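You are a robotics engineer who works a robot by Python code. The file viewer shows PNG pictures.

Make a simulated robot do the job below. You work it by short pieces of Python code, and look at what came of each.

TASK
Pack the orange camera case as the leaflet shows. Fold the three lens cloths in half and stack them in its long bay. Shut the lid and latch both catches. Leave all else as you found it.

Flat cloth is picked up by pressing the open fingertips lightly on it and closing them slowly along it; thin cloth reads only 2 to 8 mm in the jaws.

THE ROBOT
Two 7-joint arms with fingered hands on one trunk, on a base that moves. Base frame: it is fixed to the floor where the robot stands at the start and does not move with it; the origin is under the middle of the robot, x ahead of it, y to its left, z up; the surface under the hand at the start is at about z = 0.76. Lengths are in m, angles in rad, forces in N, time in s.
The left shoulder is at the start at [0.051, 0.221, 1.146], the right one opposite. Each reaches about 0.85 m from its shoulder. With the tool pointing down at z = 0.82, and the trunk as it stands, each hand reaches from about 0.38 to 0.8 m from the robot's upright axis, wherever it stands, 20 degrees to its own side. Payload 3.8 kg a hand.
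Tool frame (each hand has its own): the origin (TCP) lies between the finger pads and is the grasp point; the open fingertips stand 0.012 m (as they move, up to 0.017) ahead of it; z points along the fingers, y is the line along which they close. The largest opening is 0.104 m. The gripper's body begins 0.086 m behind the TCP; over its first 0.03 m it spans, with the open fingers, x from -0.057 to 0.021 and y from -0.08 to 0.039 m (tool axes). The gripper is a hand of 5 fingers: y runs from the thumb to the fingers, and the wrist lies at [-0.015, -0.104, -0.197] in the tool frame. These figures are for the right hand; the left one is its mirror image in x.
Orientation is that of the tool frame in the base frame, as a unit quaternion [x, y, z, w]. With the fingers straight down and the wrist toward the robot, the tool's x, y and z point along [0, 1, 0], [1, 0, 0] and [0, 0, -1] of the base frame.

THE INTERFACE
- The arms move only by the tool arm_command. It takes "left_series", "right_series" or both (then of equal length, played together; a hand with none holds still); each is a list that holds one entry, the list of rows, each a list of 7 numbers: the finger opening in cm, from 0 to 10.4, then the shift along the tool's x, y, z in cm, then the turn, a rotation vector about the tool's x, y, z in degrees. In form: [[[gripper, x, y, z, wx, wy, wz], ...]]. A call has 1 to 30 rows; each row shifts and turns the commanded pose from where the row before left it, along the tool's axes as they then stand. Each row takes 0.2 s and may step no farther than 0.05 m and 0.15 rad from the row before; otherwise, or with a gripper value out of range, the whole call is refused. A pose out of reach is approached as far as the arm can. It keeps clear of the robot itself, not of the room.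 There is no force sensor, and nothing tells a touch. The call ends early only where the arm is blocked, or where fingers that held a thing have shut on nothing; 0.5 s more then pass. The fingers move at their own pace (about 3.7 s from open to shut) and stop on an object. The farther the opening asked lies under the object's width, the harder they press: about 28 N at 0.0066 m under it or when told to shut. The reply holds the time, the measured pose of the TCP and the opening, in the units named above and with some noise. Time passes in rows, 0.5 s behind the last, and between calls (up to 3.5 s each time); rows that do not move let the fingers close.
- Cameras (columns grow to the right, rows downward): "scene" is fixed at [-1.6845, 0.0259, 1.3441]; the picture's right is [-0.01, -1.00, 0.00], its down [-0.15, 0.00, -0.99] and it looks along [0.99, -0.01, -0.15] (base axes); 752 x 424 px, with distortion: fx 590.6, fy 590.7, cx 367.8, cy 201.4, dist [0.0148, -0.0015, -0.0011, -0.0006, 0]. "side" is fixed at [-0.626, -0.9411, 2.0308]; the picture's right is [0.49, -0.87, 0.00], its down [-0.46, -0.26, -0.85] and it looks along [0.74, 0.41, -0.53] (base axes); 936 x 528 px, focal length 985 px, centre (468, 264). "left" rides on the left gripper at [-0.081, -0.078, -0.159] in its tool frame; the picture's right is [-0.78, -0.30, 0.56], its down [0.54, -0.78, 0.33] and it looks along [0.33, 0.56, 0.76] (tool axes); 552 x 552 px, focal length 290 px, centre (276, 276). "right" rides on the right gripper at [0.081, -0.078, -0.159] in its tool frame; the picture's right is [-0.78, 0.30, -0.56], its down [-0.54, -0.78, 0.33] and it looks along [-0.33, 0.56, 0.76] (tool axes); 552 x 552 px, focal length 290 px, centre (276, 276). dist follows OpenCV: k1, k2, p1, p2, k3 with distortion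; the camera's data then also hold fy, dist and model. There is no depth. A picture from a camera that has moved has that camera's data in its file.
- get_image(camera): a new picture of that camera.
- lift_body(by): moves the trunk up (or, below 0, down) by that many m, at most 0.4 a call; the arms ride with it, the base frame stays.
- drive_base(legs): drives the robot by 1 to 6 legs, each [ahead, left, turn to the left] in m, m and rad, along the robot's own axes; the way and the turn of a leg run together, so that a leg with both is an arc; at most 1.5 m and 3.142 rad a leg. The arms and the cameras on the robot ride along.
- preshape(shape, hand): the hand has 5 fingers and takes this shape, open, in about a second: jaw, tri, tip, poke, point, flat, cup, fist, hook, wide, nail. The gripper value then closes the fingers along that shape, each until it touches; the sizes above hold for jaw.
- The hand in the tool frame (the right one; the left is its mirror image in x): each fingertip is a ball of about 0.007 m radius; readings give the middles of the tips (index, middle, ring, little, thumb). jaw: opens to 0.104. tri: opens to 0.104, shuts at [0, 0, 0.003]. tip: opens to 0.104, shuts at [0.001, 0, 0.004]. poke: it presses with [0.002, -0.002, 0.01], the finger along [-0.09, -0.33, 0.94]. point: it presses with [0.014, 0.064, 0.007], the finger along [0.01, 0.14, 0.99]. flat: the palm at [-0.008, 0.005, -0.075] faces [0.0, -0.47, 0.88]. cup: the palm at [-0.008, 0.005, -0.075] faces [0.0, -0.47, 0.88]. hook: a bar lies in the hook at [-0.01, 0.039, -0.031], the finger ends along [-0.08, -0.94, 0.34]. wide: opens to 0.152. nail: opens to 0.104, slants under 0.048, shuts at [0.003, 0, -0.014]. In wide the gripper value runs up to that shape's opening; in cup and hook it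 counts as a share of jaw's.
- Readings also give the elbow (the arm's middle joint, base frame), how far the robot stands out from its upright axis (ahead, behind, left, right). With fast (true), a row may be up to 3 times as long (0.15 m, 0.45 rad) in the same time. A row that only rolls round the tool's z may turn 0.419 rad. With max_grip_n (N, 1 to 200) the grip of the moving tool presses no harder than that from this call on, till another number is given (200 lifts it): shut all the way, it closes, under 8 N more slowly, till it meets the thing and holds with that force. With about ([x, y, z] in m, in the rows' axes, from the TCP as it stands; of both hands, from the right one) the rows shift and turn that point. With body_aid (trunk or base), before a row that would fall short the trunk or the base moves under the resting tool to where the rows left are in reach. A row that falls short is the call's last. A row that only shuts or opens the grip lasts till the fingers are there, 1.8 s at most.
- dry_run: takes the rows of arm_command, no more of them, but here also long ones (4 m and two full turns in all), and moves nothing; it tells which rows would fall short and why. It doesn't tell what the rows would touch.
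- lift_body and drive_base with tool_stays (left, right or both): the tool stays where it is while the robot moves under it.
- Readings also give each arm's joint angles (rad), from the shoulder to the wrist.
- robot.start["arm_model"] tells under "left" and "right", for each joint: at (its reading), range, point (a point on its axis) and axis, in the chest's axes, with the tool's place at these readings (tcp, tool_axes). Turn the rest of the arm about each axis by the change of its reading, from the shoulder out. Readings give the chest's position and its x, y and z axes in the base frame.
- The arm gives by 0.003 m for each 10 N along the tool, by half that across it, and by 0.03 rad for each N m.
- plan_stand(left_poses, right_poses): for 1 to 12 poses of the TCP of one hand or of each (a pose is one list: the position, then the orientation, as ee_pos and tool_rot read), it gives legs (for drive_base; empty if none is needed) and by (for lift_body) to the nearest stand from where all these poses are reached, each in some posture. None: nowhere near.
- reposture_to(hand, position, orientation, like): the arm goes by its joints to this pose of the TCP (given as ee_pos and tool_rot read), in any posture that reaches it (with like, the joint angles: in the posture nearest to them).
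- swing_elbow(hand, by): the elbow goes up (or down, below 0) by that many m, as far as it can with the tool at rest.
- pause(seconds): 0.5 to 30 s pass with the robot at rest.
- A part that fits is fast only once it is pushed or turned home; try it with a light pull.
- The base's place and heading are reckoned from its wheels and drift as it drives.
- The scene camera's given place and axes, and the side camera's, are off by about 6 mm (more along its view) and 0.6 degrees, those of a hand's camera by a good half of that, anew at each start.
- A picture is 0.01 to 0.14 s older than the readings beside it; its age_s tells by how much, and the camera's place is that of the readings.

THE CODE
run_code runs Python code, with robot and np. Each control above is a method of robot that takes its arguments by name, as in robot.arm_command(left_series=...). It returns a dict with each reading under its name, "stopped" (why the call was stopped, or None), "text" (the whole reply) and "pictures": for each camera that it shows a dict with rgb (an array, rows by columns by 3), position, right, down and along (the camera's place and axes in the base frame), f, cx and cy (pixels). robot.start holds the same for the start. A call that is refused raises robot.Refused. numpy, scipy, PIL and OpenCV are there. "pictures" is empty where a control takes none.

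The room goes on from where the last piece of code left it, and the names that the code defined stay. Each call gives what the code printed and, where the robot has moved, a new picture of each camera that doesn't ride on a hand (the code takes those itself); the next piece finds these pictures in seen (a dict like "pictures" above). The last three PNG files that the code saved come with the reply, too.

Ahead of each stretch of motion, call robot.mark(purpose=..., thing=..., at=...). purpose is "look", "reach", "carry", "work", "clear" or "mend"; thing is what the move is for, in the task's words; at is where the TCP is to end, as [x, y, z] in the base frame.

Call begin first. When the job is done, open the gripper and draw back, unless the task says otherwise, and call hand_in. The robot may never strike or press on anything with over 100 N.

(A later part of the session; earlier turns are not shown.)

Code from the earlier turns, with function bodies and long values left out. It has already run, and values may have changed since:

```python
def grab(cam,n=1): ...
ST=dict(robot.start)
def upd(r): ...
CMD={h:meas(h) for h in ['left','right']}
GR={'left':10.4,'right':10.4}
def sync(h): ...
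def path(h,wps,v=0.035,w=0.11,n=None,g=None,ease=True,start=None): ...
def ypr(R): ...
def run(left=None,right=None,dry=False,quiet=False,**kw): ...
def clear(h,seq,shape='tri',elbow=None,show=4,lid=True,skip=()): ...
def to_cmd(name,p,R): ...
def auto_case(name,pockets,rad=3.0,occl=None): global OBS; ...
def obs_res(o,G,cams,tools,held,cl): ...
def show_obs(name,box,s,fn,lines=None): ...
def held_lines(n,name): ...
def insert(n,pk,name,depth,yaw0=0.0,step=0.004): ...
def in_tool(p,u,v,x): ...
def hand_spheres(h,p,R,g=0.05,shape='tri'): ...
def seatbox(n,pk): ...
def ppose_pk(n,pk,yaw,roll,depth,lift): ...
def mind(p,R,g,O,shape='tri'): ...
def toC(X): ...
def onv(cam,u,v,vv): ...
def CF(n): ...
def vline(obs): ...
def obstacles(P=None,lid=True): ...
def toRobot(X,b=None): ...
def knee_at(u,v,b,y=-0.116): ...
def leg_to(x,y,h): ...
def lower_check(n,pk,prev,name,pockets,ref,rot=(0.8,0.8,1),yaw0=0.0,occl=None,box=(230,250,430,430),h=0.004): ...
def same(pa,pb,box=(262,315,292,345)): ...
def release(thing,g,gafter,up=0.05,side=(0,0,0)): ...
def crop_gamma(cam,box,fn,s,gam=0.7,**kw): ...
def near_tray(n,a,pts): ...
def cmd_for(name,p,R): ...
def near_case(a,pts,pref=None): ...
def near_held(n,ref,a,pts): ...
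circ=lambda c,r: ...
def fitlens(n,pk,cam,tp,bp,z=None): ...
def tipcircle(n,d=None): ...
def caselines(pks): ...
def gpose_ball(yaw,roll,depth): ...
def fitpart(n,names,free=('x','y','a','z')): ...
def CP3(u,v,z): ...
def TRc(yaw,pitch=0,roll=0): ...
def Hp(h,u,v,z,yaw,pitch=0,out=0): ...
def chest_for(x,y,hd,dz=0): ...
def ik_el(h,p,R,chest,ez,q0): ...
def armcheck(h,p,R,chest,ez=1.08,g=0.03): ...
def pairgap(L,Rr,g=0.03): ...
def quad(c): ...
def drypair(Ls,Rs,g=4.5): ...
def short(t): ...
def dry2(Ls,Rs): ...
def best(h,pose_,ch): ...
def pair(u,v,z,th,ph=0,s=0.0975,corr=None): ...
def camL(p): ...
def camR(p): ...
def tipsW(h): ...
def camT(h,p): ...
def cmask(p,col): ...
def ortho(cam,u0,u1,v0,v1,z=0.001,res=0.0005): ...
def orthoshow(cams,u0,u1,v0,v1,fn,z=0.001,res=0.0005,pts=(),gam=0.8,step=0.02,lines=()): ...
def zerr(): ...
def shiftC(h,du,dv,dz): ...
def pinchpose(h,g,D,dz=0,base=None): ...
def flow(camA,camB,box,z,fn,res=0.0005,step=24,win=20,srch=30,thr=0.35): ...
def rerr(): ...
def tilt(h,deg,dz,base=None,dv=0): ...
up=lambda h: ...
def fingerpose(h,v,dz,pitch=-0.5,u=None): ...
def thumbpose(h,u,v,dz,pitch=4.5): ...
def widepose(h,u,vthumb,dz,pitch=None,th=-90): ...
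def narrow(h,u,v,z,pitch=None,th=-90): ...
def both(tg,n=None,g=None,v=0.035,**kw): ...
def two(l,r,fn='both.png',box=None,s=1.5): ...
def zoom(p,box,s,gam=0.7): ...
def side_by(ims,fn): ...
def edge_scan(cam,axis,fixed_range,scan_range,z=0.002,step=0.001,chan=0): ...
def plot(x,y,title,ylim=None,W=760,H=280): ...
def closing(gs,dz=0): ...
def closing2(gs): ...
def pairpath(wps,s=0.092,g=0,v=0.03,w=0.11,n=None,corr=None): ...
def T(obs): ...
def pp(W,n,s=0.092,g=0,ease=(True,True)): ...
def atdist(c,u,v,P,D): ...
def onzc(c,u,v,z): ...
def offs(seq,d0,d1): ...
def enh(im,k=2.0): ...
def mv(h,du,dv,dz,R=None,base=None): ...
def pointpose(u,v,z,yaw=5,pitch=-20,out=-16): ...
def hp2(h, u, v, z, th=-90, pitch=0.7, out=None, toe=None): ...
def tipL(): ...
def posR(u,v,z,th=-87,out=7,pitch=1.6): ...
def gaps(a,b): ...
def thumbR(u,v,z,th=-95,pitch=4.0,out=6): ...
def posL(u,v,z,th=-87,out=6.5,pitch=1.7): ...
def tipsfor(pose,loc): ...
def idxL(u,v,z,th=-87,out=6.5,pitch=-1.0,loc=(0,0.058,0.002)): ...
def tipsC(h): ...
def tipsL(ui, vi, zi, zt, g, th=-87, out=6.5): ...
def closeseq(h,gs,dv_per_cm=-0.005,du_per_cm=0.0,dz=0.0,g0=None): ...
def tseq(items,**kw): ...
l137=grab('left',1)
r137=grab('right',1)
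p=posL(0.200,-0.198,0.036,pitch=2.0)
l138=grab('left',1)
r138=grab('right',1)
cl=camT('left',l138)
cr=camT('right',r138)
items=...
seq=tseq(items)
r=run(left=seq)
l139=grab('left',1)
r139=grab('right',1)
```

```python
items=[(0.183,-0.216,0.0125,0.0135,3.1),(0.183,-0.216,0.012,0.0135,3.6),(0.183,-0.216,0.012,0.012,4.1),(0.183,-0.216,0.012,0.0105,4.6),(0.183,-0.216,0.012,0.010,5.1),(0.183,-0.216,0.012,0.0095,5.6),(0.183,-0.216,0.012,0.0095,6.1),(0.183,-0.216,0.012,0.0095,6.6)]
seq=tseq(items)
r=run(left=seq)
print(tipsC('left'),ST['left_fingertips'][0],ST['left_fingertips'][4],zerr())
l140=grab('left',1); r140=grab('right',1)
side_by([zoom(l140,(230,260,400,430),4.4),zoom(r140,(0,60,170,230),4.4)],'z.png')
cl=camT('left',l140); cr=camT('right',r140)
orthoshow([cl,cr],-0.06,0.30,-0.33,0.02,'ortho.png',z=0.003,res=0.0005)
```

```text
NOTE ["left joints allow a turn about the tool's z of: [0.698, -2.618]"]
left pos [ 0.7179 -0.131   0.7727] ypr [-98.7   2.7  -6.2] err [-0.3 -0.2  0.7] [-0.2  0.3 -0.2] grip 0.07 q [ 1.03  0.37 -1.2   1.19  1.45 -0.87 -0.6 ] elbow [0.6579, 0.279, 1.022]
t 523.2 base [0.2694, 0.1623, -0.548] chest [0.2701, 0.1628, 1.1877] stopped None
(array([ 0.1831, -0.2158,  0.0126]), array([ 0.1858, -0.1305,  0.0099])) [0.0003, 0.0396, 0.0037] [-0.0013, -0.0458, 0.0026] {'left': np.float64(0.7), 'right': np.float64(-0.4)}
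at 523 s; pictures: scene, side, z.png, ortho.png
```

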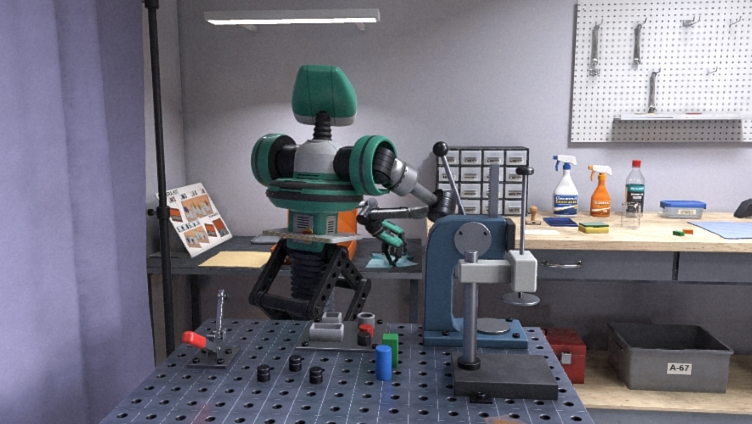

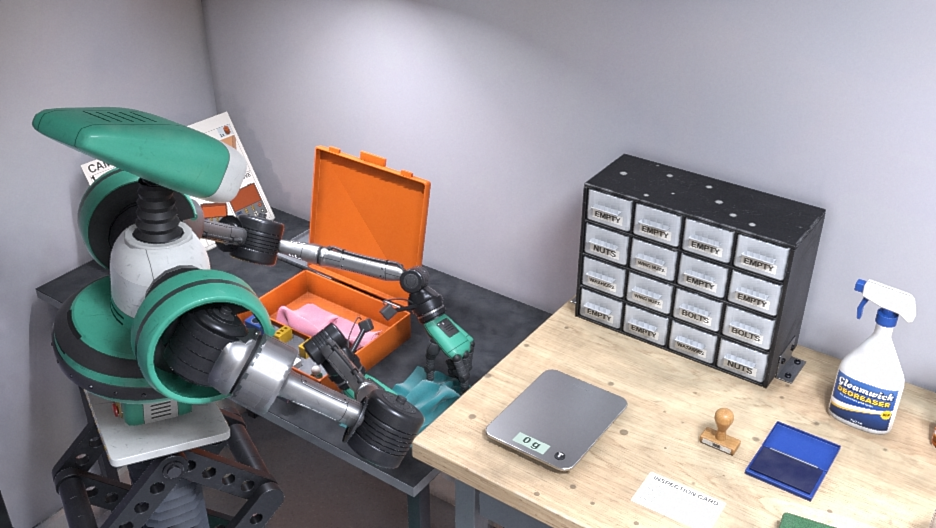

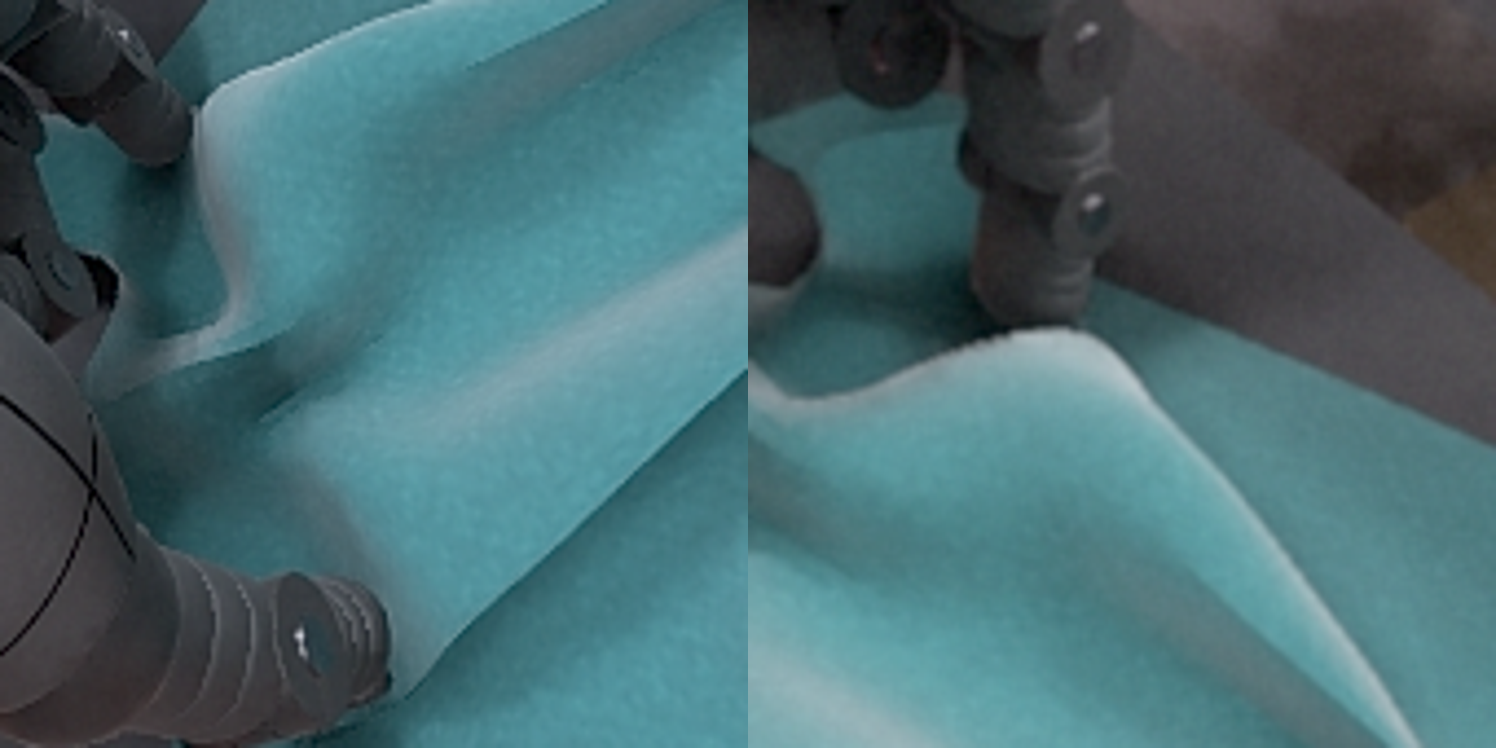

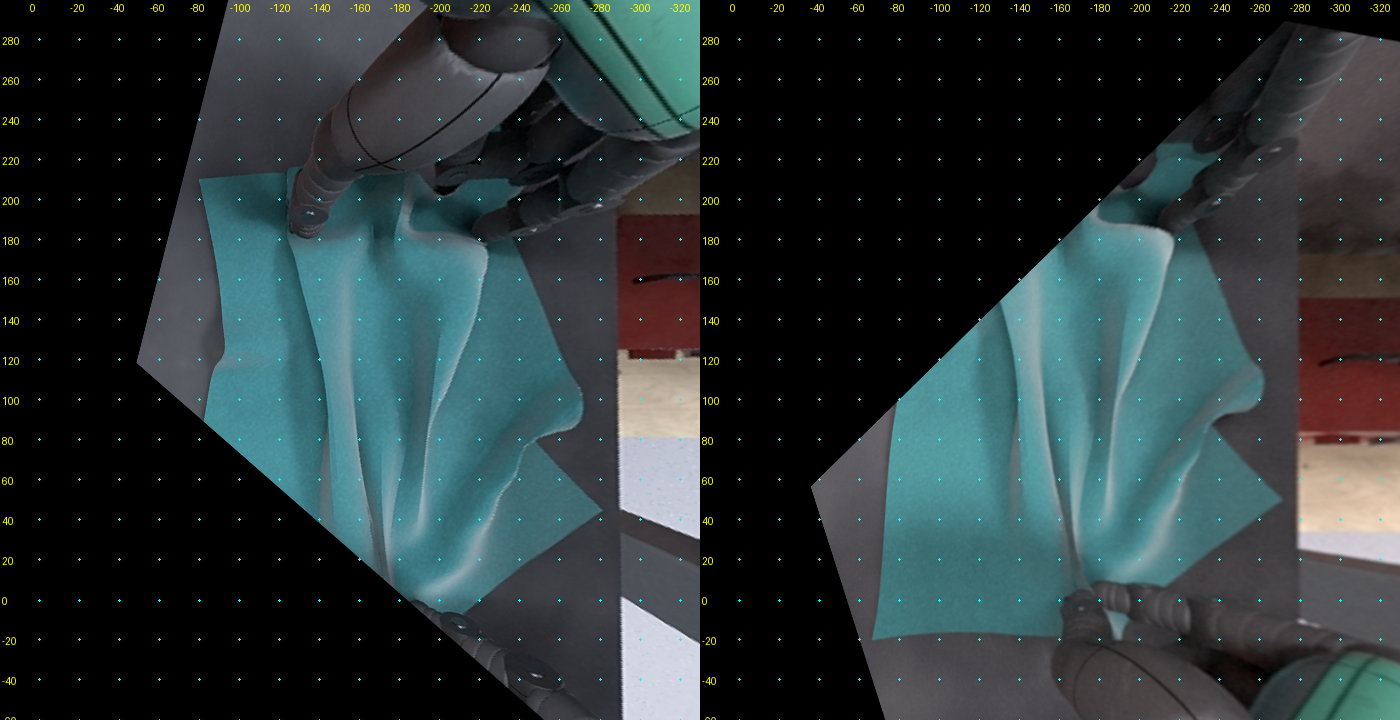

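```python
items=[(0.183,-0.216,0.021,0.020,6.6),(0.185,-0.215,0.031,0.030,6.6),(0.187,-0.213,0.036,0.035,5.9),(0.188,-0.211,0.037,0.036,5.2),(0.189,-0.209,0.037,0.036,4.5),(0.189,-0.208,0.036,0.035,3.9),(0.189,-0.207,0.034,0.033,3.5),(0.189,-0.207,0.029,0.028,3.5),(0.189,-0.207,0.021,0.020,3.5),(0.189,-0.207,0.014,0.0125,3.5),(0.189,-0.207,0.0105,0.009,3.5)]
seq=tseq(items)
r=run(left=seq)
print(tipsC('left'),ST['left_fingertips'][0],ST['left_fingertips'][4],zerr())
l141=grab('left',1); r141=grab('right',1)
side_by([zoom(l141,(230,260,400,430),4.4),zoom(r141,(0,60,170,230),4.4)],'z.png')
cl=camT('left',l141); cr=camT('right',r141)
orthoshow([cl,cr],-0.06,0.30,-0.33,0.02,'ortho.png',z=0.003,res=0.0005)
```

```text
NOTE ["left joints allow a turn about the tool's z of: [0.524, -2.443]"]
left pos [ 0.7228 -0.1382  0.7712] ypr [-98.7   2.8  -6.3] err [ 0.1 -0.4  0.2] [ 0.1  0.2 -0.2] grip 0.0364 q [ 1.03  0.34 -1.19  1.13  1.45 -0.88 -0.63] elbow [0.6549, 0.269, 1.022]
t 525.8 base [0.2694, 0.1624, -0.548] chest [0.2703, 0.163, 1.1877] stopped None
(array([ 0.1892, -0.207 ,  0.0104]), array([ 0.1914, -0.1572,  0.0086])) [0.0, 0.0241, 0.0037] [-0.0003, -0.0258, 0.0031] {'left': np.float64(0.2), 'right': np.float64(-0.3)}
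at 526 s; pictures: scene, side, z.png, ortho.png
```

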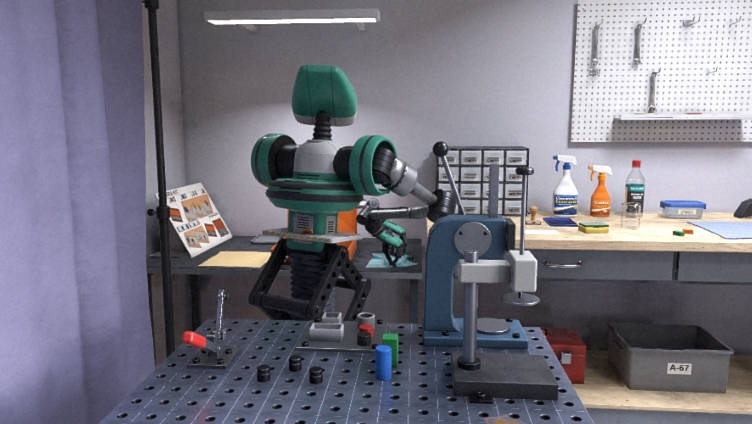

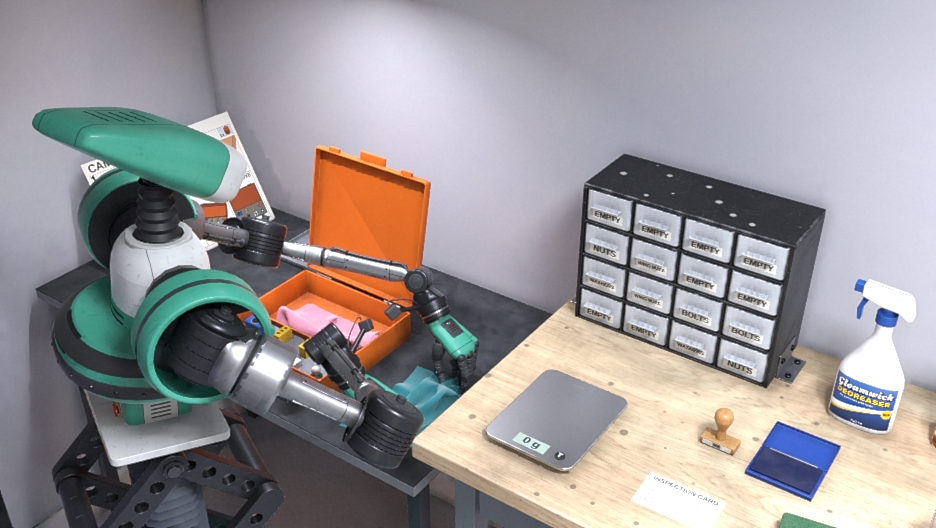

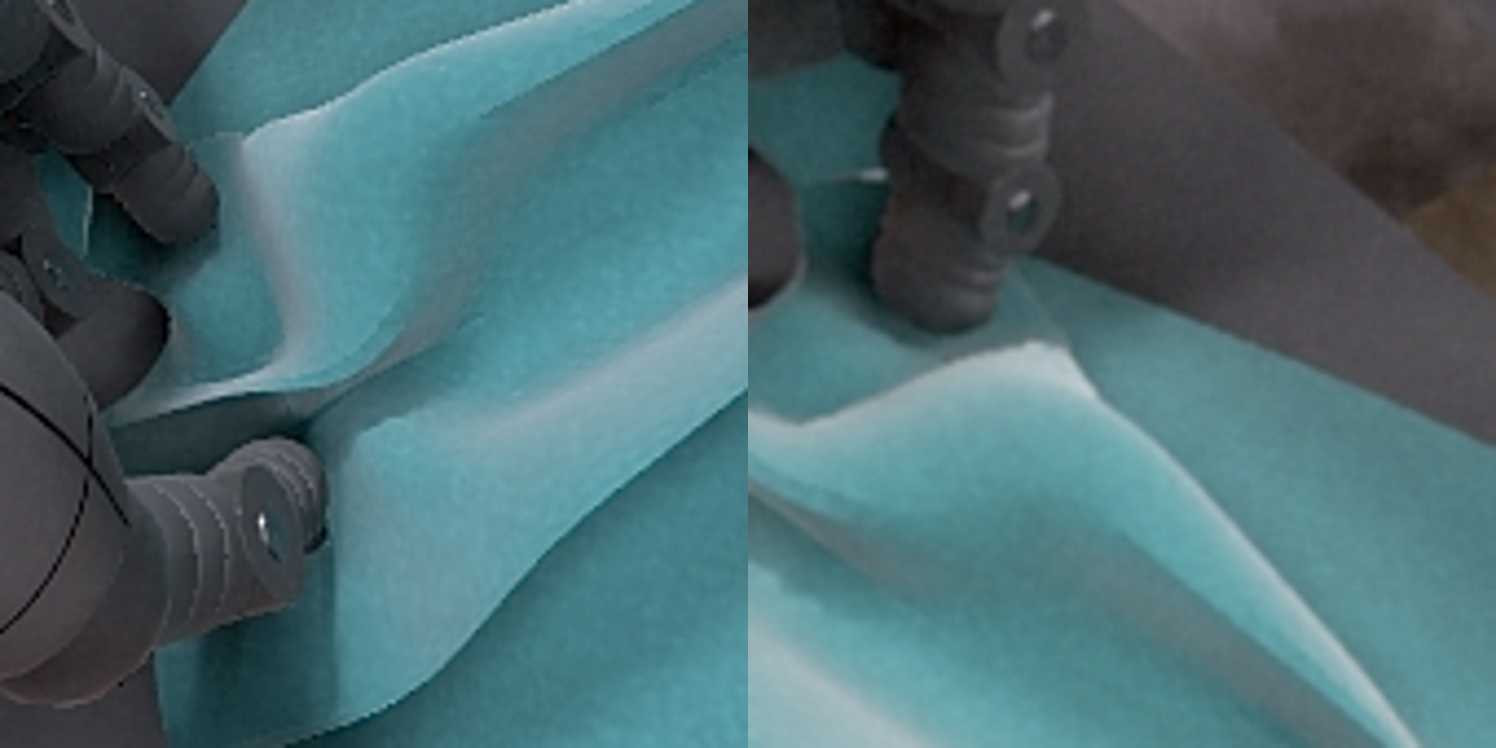

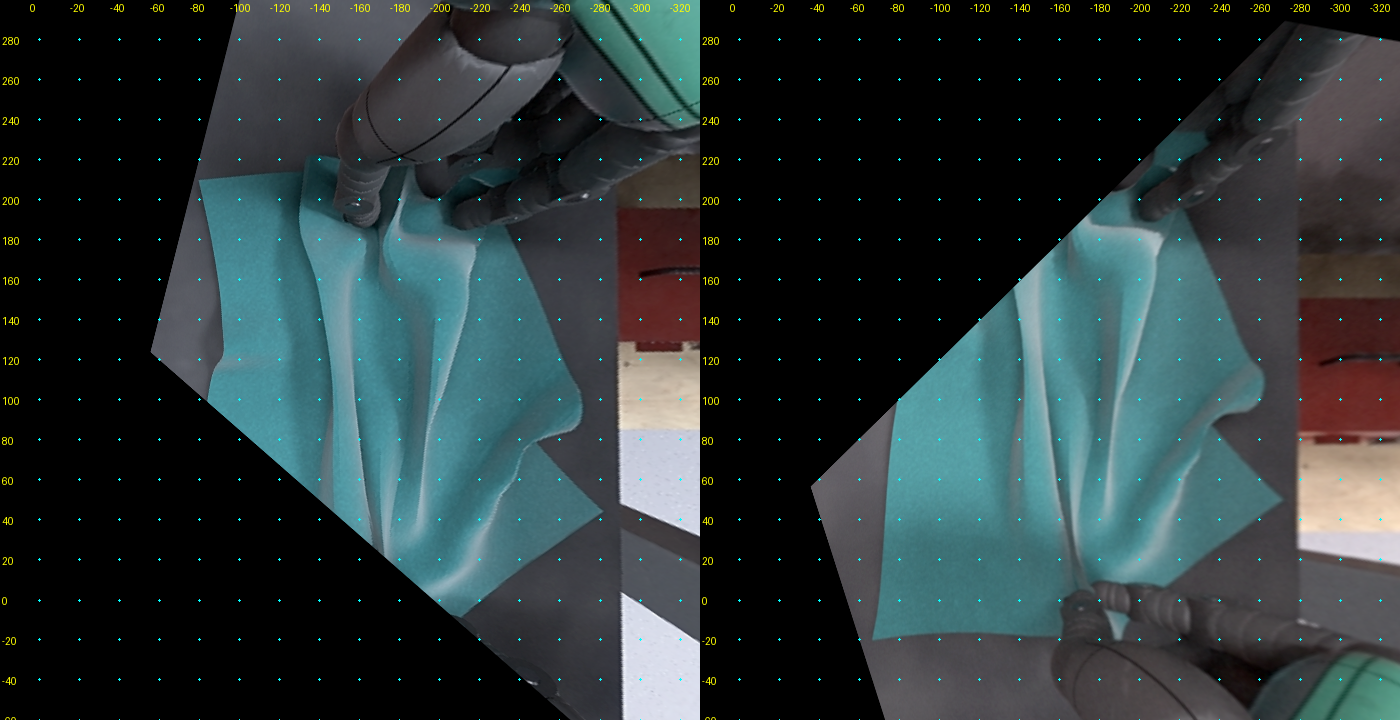

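```python
seq=closeseq('left',[3.0,2.5,2.0,1.5,1.0,0.5,0,0,0],dv_per_cm=+0.001,du_per_cm=-0.0003,dz=[0,0,0,0.0002,0.0005,0.001,0.001,0.001,0.001])
r=run(left=seq)
print(tipsC('left'),ST['left_fingertips'][0],ST['left_fingertips'][4],zerr())
l142=grab('left',1); r142=grab('right',1)
side_by([zoom(l142,(230,260,400,430),4.4),zoom(r142,(0,60,170,230),4.4)],'z.png')
```

```text
NOTE ["left joints allow a turn about the tool's z of: [0.698, -2.618]"]
left pos [ 0.7217 -0.1337  0.7723] ypr [-98.7   2.8  -6.2] err [-0.4  0.5  0.3] [ 0.1  0.3 -0.2] grip 0.0065 q [ 1.02  0.35 -1.19  1.16  1.44 -0.88 -0.62] elbow [0.657, 0.2749, 1.021]
t 528.7 base [0.2694, 0.1623, -0.548] chest [0.2701, 0.163, 1.1877] stopped None
(array([ 0.1869, -0.184 ,  0.0122]), array([ 0.1884, -0.1718,  0.0125])) [-0.0018, 0.0056, 0.0023] [-0.001, -0.0067, 0.0013] {'left': np.float64(0.3), 'right': np.float64(-0.3)}
at 529 s; pictures: scene, side, z.png
```

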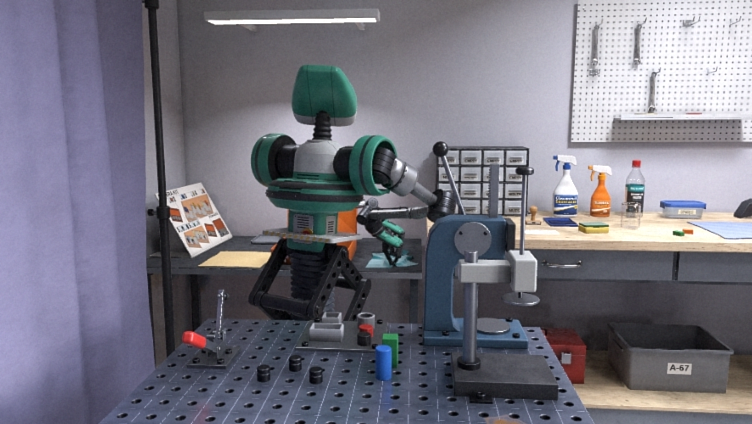

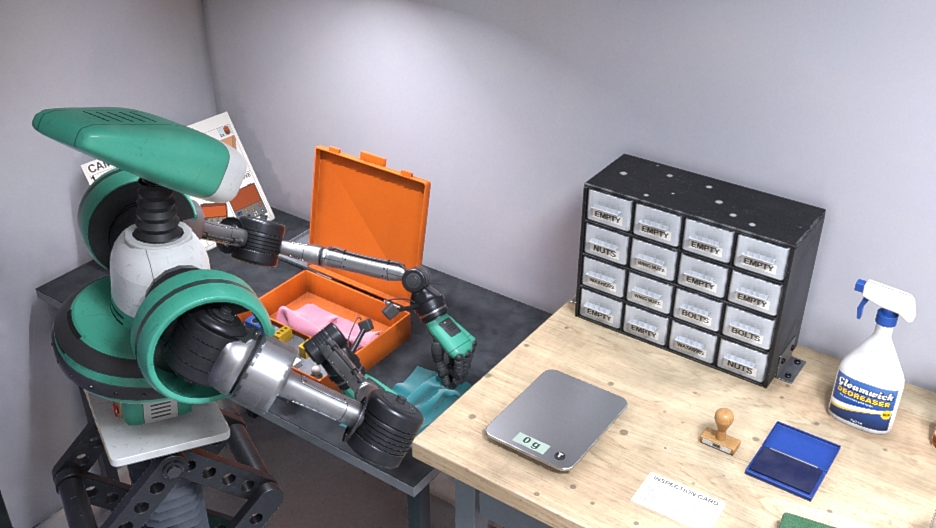

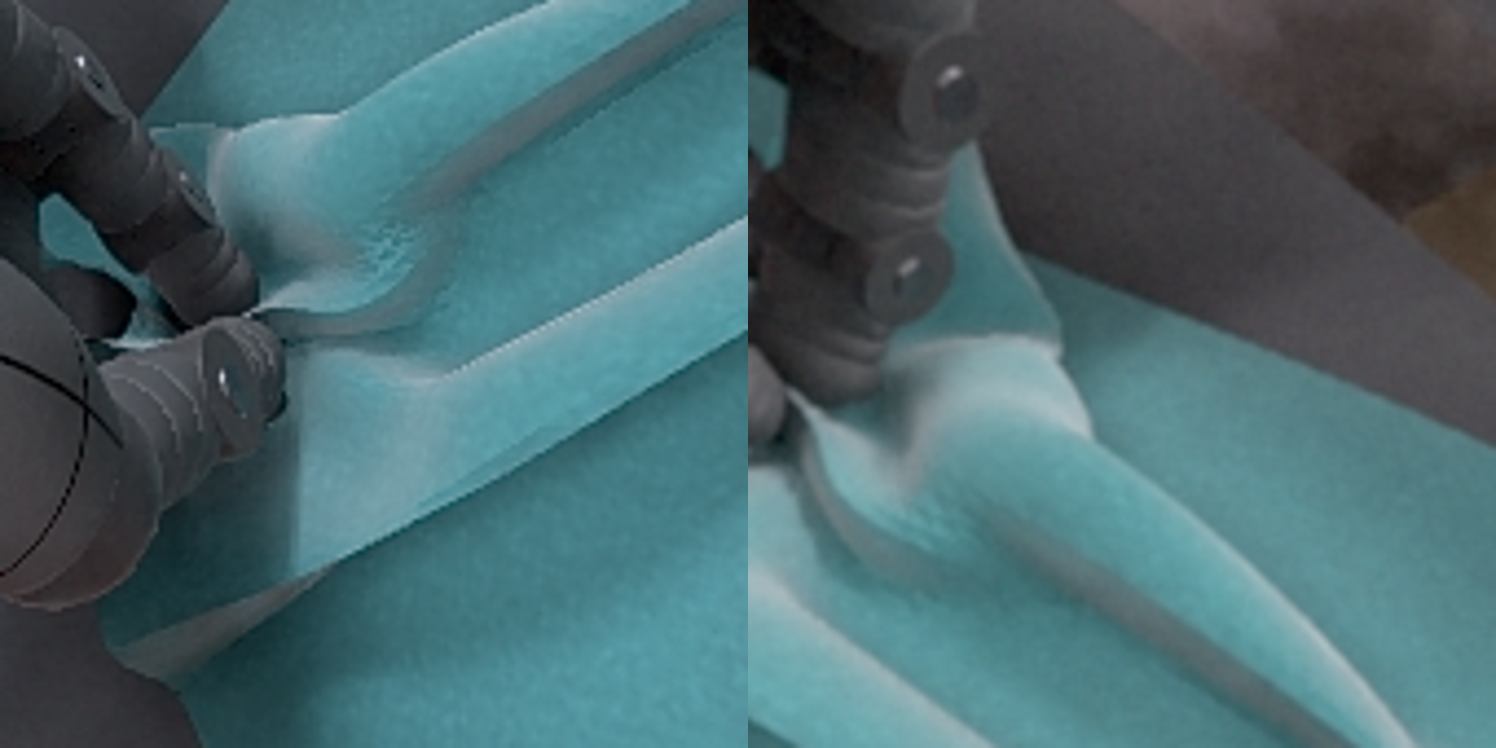

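```python
a=pair(0.095,-0.175,0.016,-89,0,s=0.093)
for x in a: print(np.round(toC(x[0]),4),np.round(ypr(x[1]),1))
for h in ('left','right'): print(h,np.round(toC(CMD[h][0]),4),np.round(ypr(CMD[h][1]),1))
for w in [(0.08,-0.155,0.12,-90,0),(0.10,-0.125,0.19,-78,0),(0.266,0.154,0.178,0,9)]:
    a=pair(*w,s=0.094)
    print(w,[(np.round(toC(x[0]),4),np.round(ypr(x[1]),1)) for x in a])
W=[(0.088,-0.168,0.06,-89.5,0),(0.08,-0.155,0.12,-90,0),(0.10,-0.125,0.19,-78,0)]
Ls=path('left',[pair(*w,s=0.094)[0] for w in W],n=11,g=0)
Rs=path('right',[pair(*w,s=0.094)[1] for w in W],n=11,g=0)
print(gaps(Ls,Rs))
clear('left',Ls,shape='tip'); clear('right',Rs,shape='tip')
print(dry2(Ls,Rs))
```

```text
[ 0.1884 -0.1734  0.0195] [-100.9    0.    -7. ]
[ 0.0017 -0.1767  0.0195] [-86.9   0.    5.5]
left [ 0.1896 -0.1789  0.0137] [-98.9   2.9  -6.5]
right [ 0.002 -0.172  0.017] [-88.9   0.9   5.5]
(0.08, -0.155, 0.12, -90, 0) [(array([ 0.1744, -0.155 ,  0.1235]), array([-101.9,    0. ,   -7. ])), (array([-0.0143, -0.155 ,  0.1235]), array([-87.9,  -0. ,   5.5]))]
(0.1, -0.125, 0.19, -78, 0) [(array([ 0.1924, -0.1054,  0.1935]), array([-89.9,  -0. ,  -7. ])), (array([ 0.0077, -0.1447,  0.1935]), array([-75.9,   0. ,   5.5]))]
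(0.266, 0.154, 0.178, 0, 9) [(array([0.2655, 0.2484, 0.1814]), array([-12. ,   9. ,  -6.1])), (array([0.2655, 0.0597, 0.1814]), array([2.2, 8.9, 4.2]))]
[0.013, 0.017, 0.02, 0.02, 0.02, 0.02, 0.019, 0.019, 0.019, 0.019, 0.02]
clear: [('lid', np.float64(0.051), 'wrist', 0), ('bench', np.float64(0.092), 'knuckle', 0), ('wR', np.float64(0.108), 'wrist', 0), ('wB', np.float64(0.115), 'wrist', 0)]
clear: [('bench', np.float64(0.095), 'knuckle', 0), ('wF', np.float64(0.119), 'palm', 0), ('wR', np.float64(0.119), 'palm', 0), ('grn', np.float64(0.144), 'wrist', 0)]
every row is in reach
at 529 s; pictures: scene, side
```

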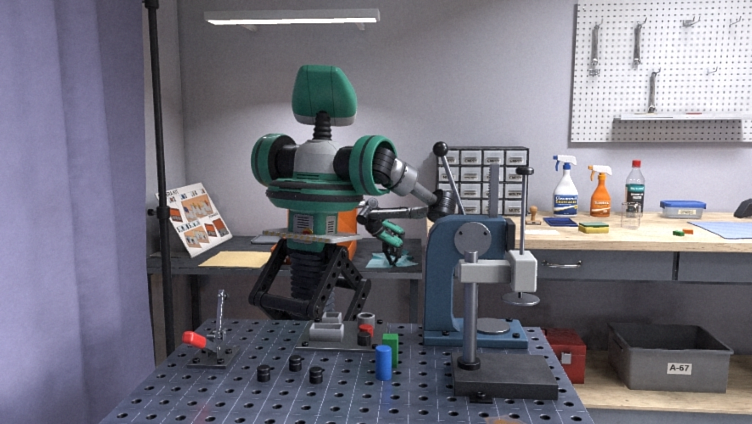

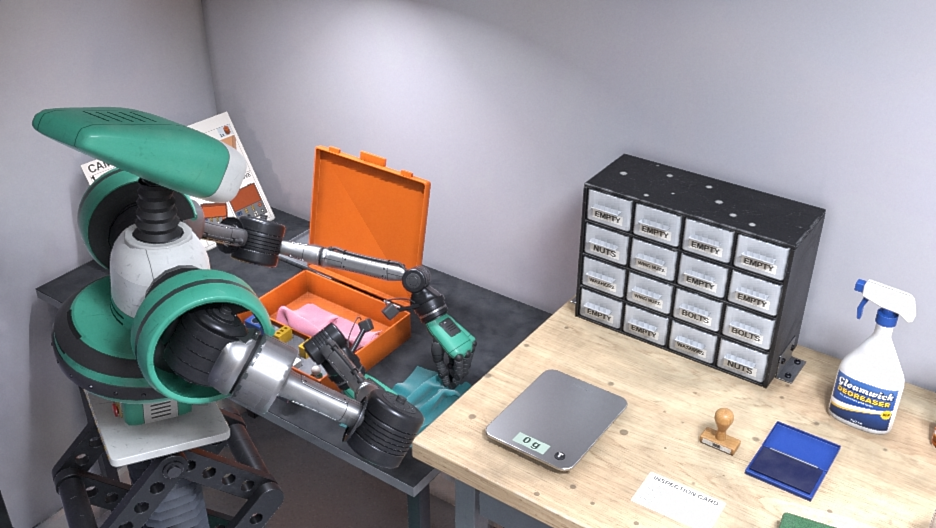

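```python
robot.mark(purpose='carry',thing='teal lens cloth',at=[float(x) for x in pair(0.169,0.157,0.035,0,7,s=0.094)[1][0]])
r=run(left=Ls,right=Rs)
l143=grab('left',1); r143=grab('right',1)
two(l143,r143,'both.png')
print(ST['left_fingertips'][0],ST['left_fingertips'][4],ST['right_fingertips'][0],ST['right_fingertips'][4])
```

```text
NOTE ["left joints allow a turn about the tool's z of: [1.396, -3.142]", "right joints allow a turn about the tool's z of: [0.175, -0.698]", 'stopped in row 8 (left hand): the held thing left the tool; the commanded pose is now the measured one']
STOPPED stopped in row 8 (left hand): the held thing left the tool; the commanded pose is now the measured one
left pos [ 0.7107 -0.0993  0.9023] ypr [-98.7   0.2  -6.8] err [-21.6 -37.9 -49.4] [0.9 0.2 8.8] grip 0.0 q [ 1.19  0.55 -1.16  1.54  1.46 -1.1  -0.32] elbow [0.69, 0.3192, 1.071]
right pos [ 0.5236 -0.0877  0.897 ] ypr [-85.1  -0.2   5.6] err [-21.   -6.3 -54.8] [-0.7  0.1  9.1] grip 0.0027 q [ 1.54  0.52 -1.78  2.29  0.96 -2.    2.72] elbow [0.353, -0.2871, 1.1411]
t 530.9 base [0.2694, 0.1623, -0.548] chest [0.2704, 0.1623, 1.1874] stopped stopped in row 8 (left hand): the held thing left the tool; the commanded pose is now the measured one
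[-0.0043, -0.003, 0.0018] [0.007, 0.0017, -0.0015] [0.0015, 0.0033, 0.002] [-0.0026, -0.0063, 0.002]
at 532 s; pictures: scene, side, both.png
```

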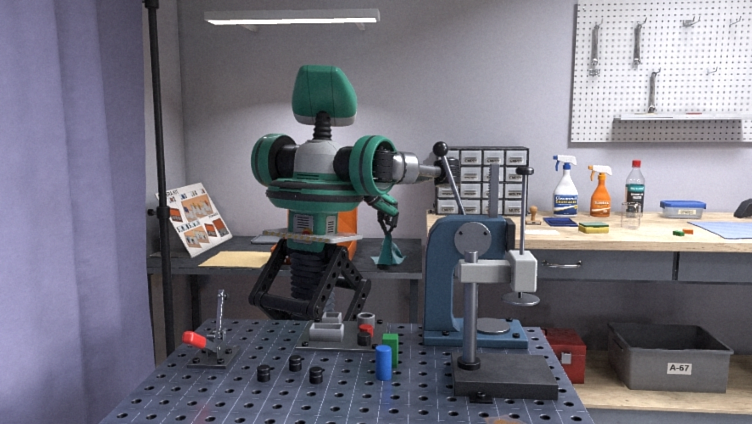

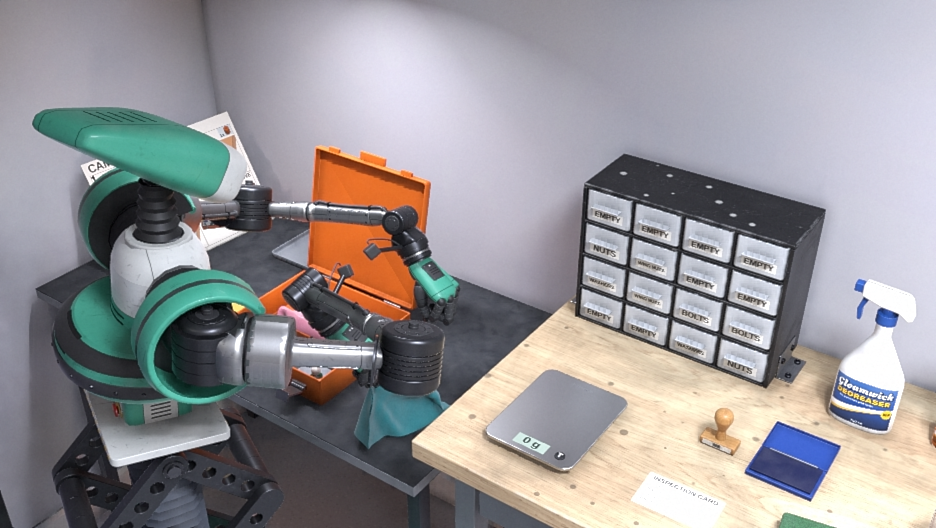

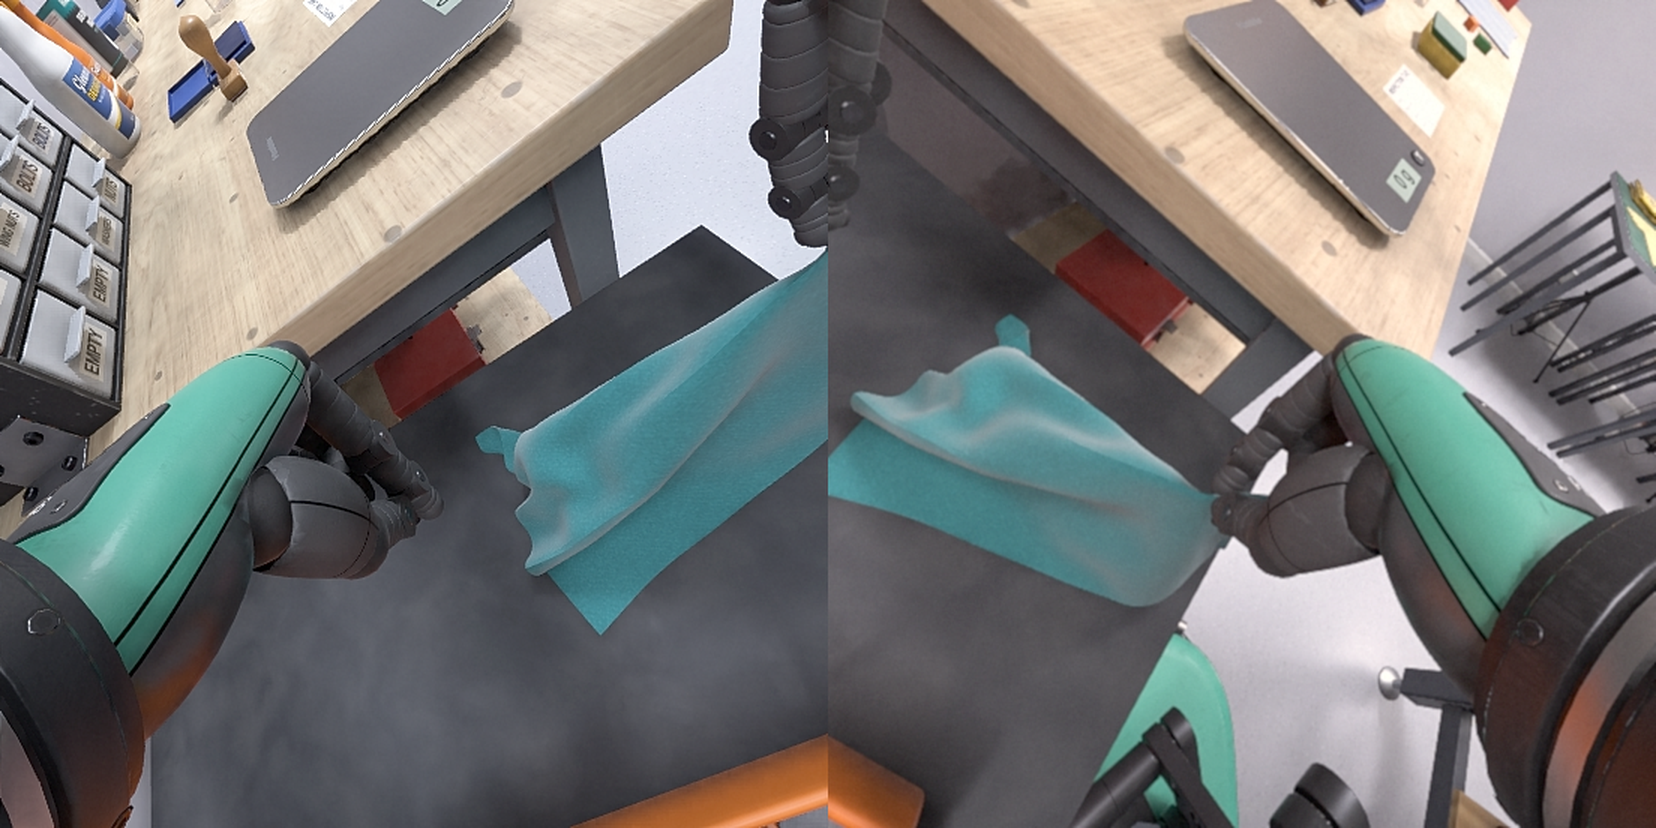

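```python
sync('left'); sync('right')
print(GR, [np.round(toC(CMD[h][0]),4) for h in ('left','right')])
l144=grab('left',2); r144=grab('right',2)
side_by([zoom(l144,(290,250,480,440),4),zoom(r144,(0,180,190,370),4)],'z.png')
cl=camT('left',l144); cr=camT('right',r144)
orthoshow([cl,cr],-0.06,0.30,-0.33,0.02,'ortho.png',z=0.003,res=0.0005)
```

```text
{'left': 0, 'right': 0} [array([ 0.1748, -0.1454,  0.144 ]), array([-0.0125, -0.153 ,  0.1387])]
at 532 s; pictures: z.png, ortho.png
```

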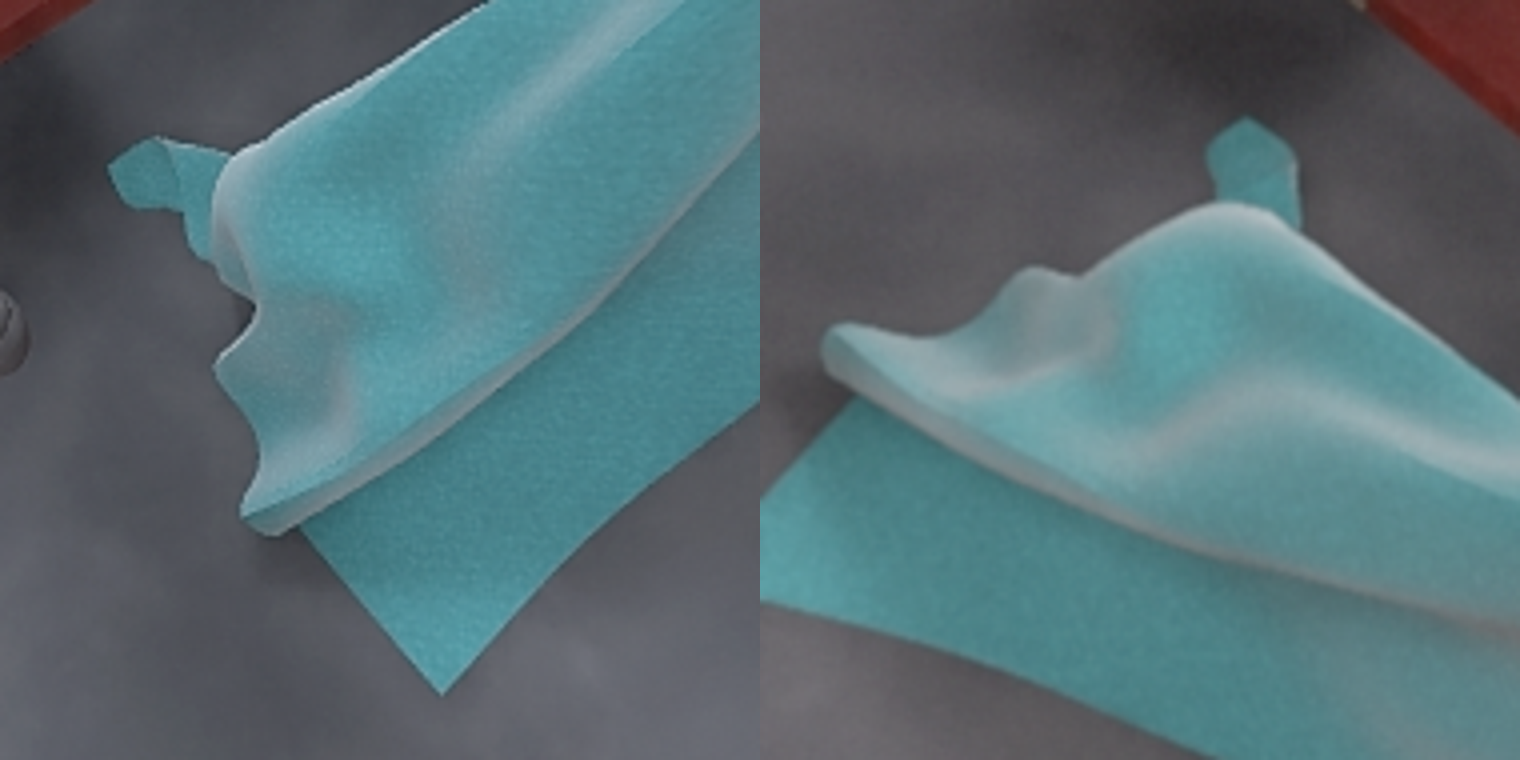

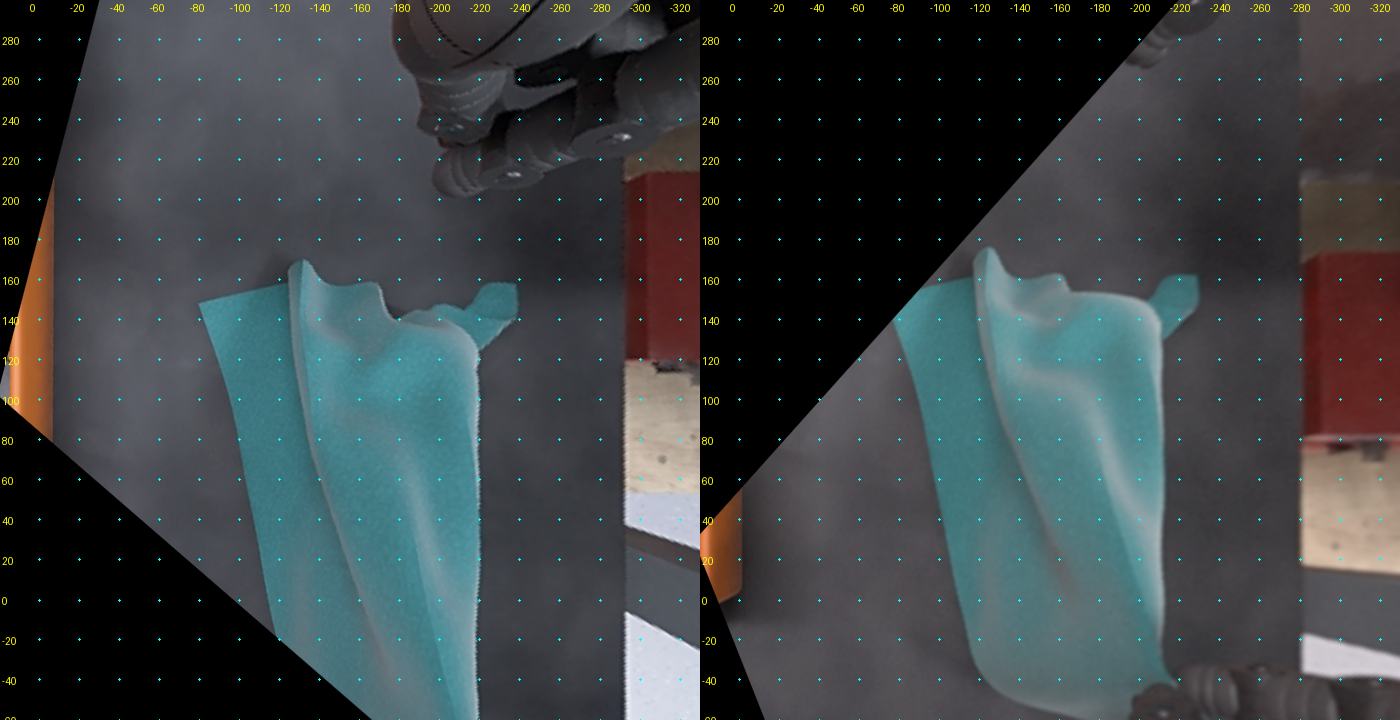

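```python
robot.mark(purpose='mend',thing='teal lens cloth',at=[float(x) for x in posL(0.15,-0.165,0.013)[0]])
r=robot.preshape(shape='tri',hand='left'); upd(r); print(r['stopped'], ST['left_grip_width'], ST['left_fingertips'])
GR['left']=round(ST['left_grip_width']*100,1)
Rs=path('right',[posR(-0.018,-0.160,0.095,th=-90,out=5.5,pitch=0.5),posR(-0.022,-0.165,0.055,th=-90,out=5.5,pitch=0.5)],n=8,g=0)
Ls=path('left',[posL(0.172,-0.160,0.075,pitch=2.6)],n=8,g=5.0)
print(gaps(Ls,Rs)); print(dry2(Ls,Rs))
```

```text
None 0.0952 [[-0.0117, 0.0571, 0.0024], [0.0097, 0.0547, 0.0048], [0.0247, -0.0071, -0.0562], [0.0368, -0.0068, -0.0634], [0.0031, -0.0594, 0.0008]]
[0.018, 0.018, 0.018, 0.018, 0.019, 0.02, 0.021, 0.021]
every row is in reach
at 534 s; pictures: scene, side
```

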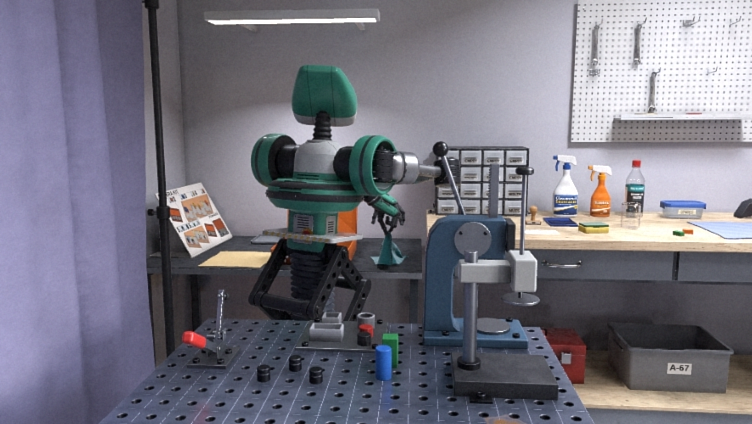

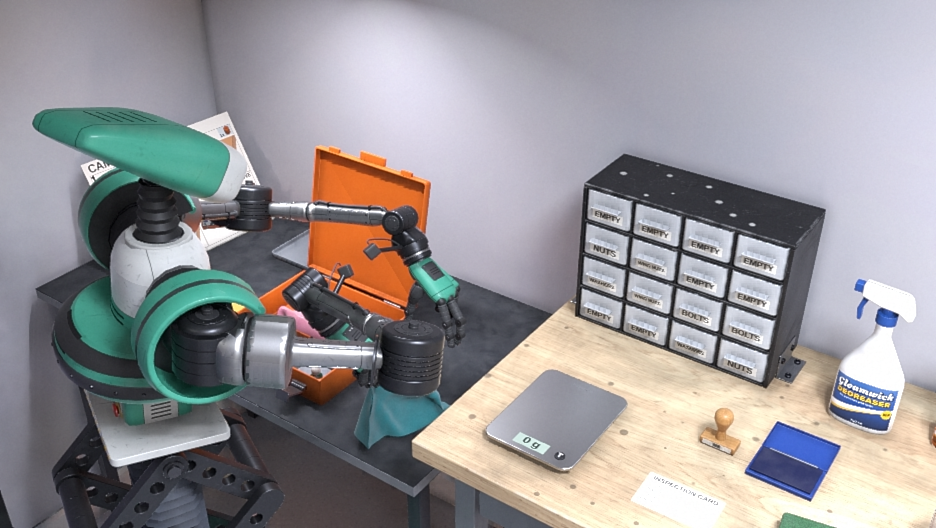

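```python
r=run(left=Ls,right=Rs)
l145=grab('left',1); r145=grab('right',1)
two(l145,r145,'both.png')
cl=camT('left',l145); cr=camT('right',r145)
orthoshow([cl,cr],-0.06,0.30,-0.33,0.02,'ortho.png',z=0.003,res=0.0005)
print(ST['left_fingertips'],ST['right_fingertips'][0],ST['right_fingertips'][4])
```

```text
NOTE ["left joints allow a turn about the tool's z of: [1.047, -2.967]", "right joints allow a turn about the tool's z of: [0.349, -2.094]"]
left pos [ 0.7065 -0.1131  0.833 ] ypr [-98.7   2.4  -6.7] err [ 0.   0.5 -0.3] [ 0.2 -0.2 -0.2] grip 0.0486 q [ 1.08  0.49 -1.19  1.43  1.42 -0.96 -0.43] elbow [0.6742, 0.31, 1.0411]
right pos [ 0.5129 -0.0986  0.8133] ypr [-87.9   0.7   5.5] err [-0.1  0.   0. ] [-0.2 -0.  -0.1] grip 0.0027 q [ 1.47  0.48 -2.    2.18  0.81 -1.86  2.83] elbow [0.356, -0.2792, 1.1181]
t 537.7 base [0.2694, 0.1624, -0.548] chest [0.2702, 0.1629, 1.1882] stopped None
[[-0.0099, 0.0324, 0.0037], [0.0092, 0.0323, 0.0035], [0.0247, -0.0071, -0.0562], [0.0367, -0.008, -0.0618], [0.0003, -0.0326, 0.0029]] [0.002, 0.0043, 0.0027] [-0.0024, -0.0055, 0.0017]
at 538 s; pictures: scene, side, both.png, ortho.png
```

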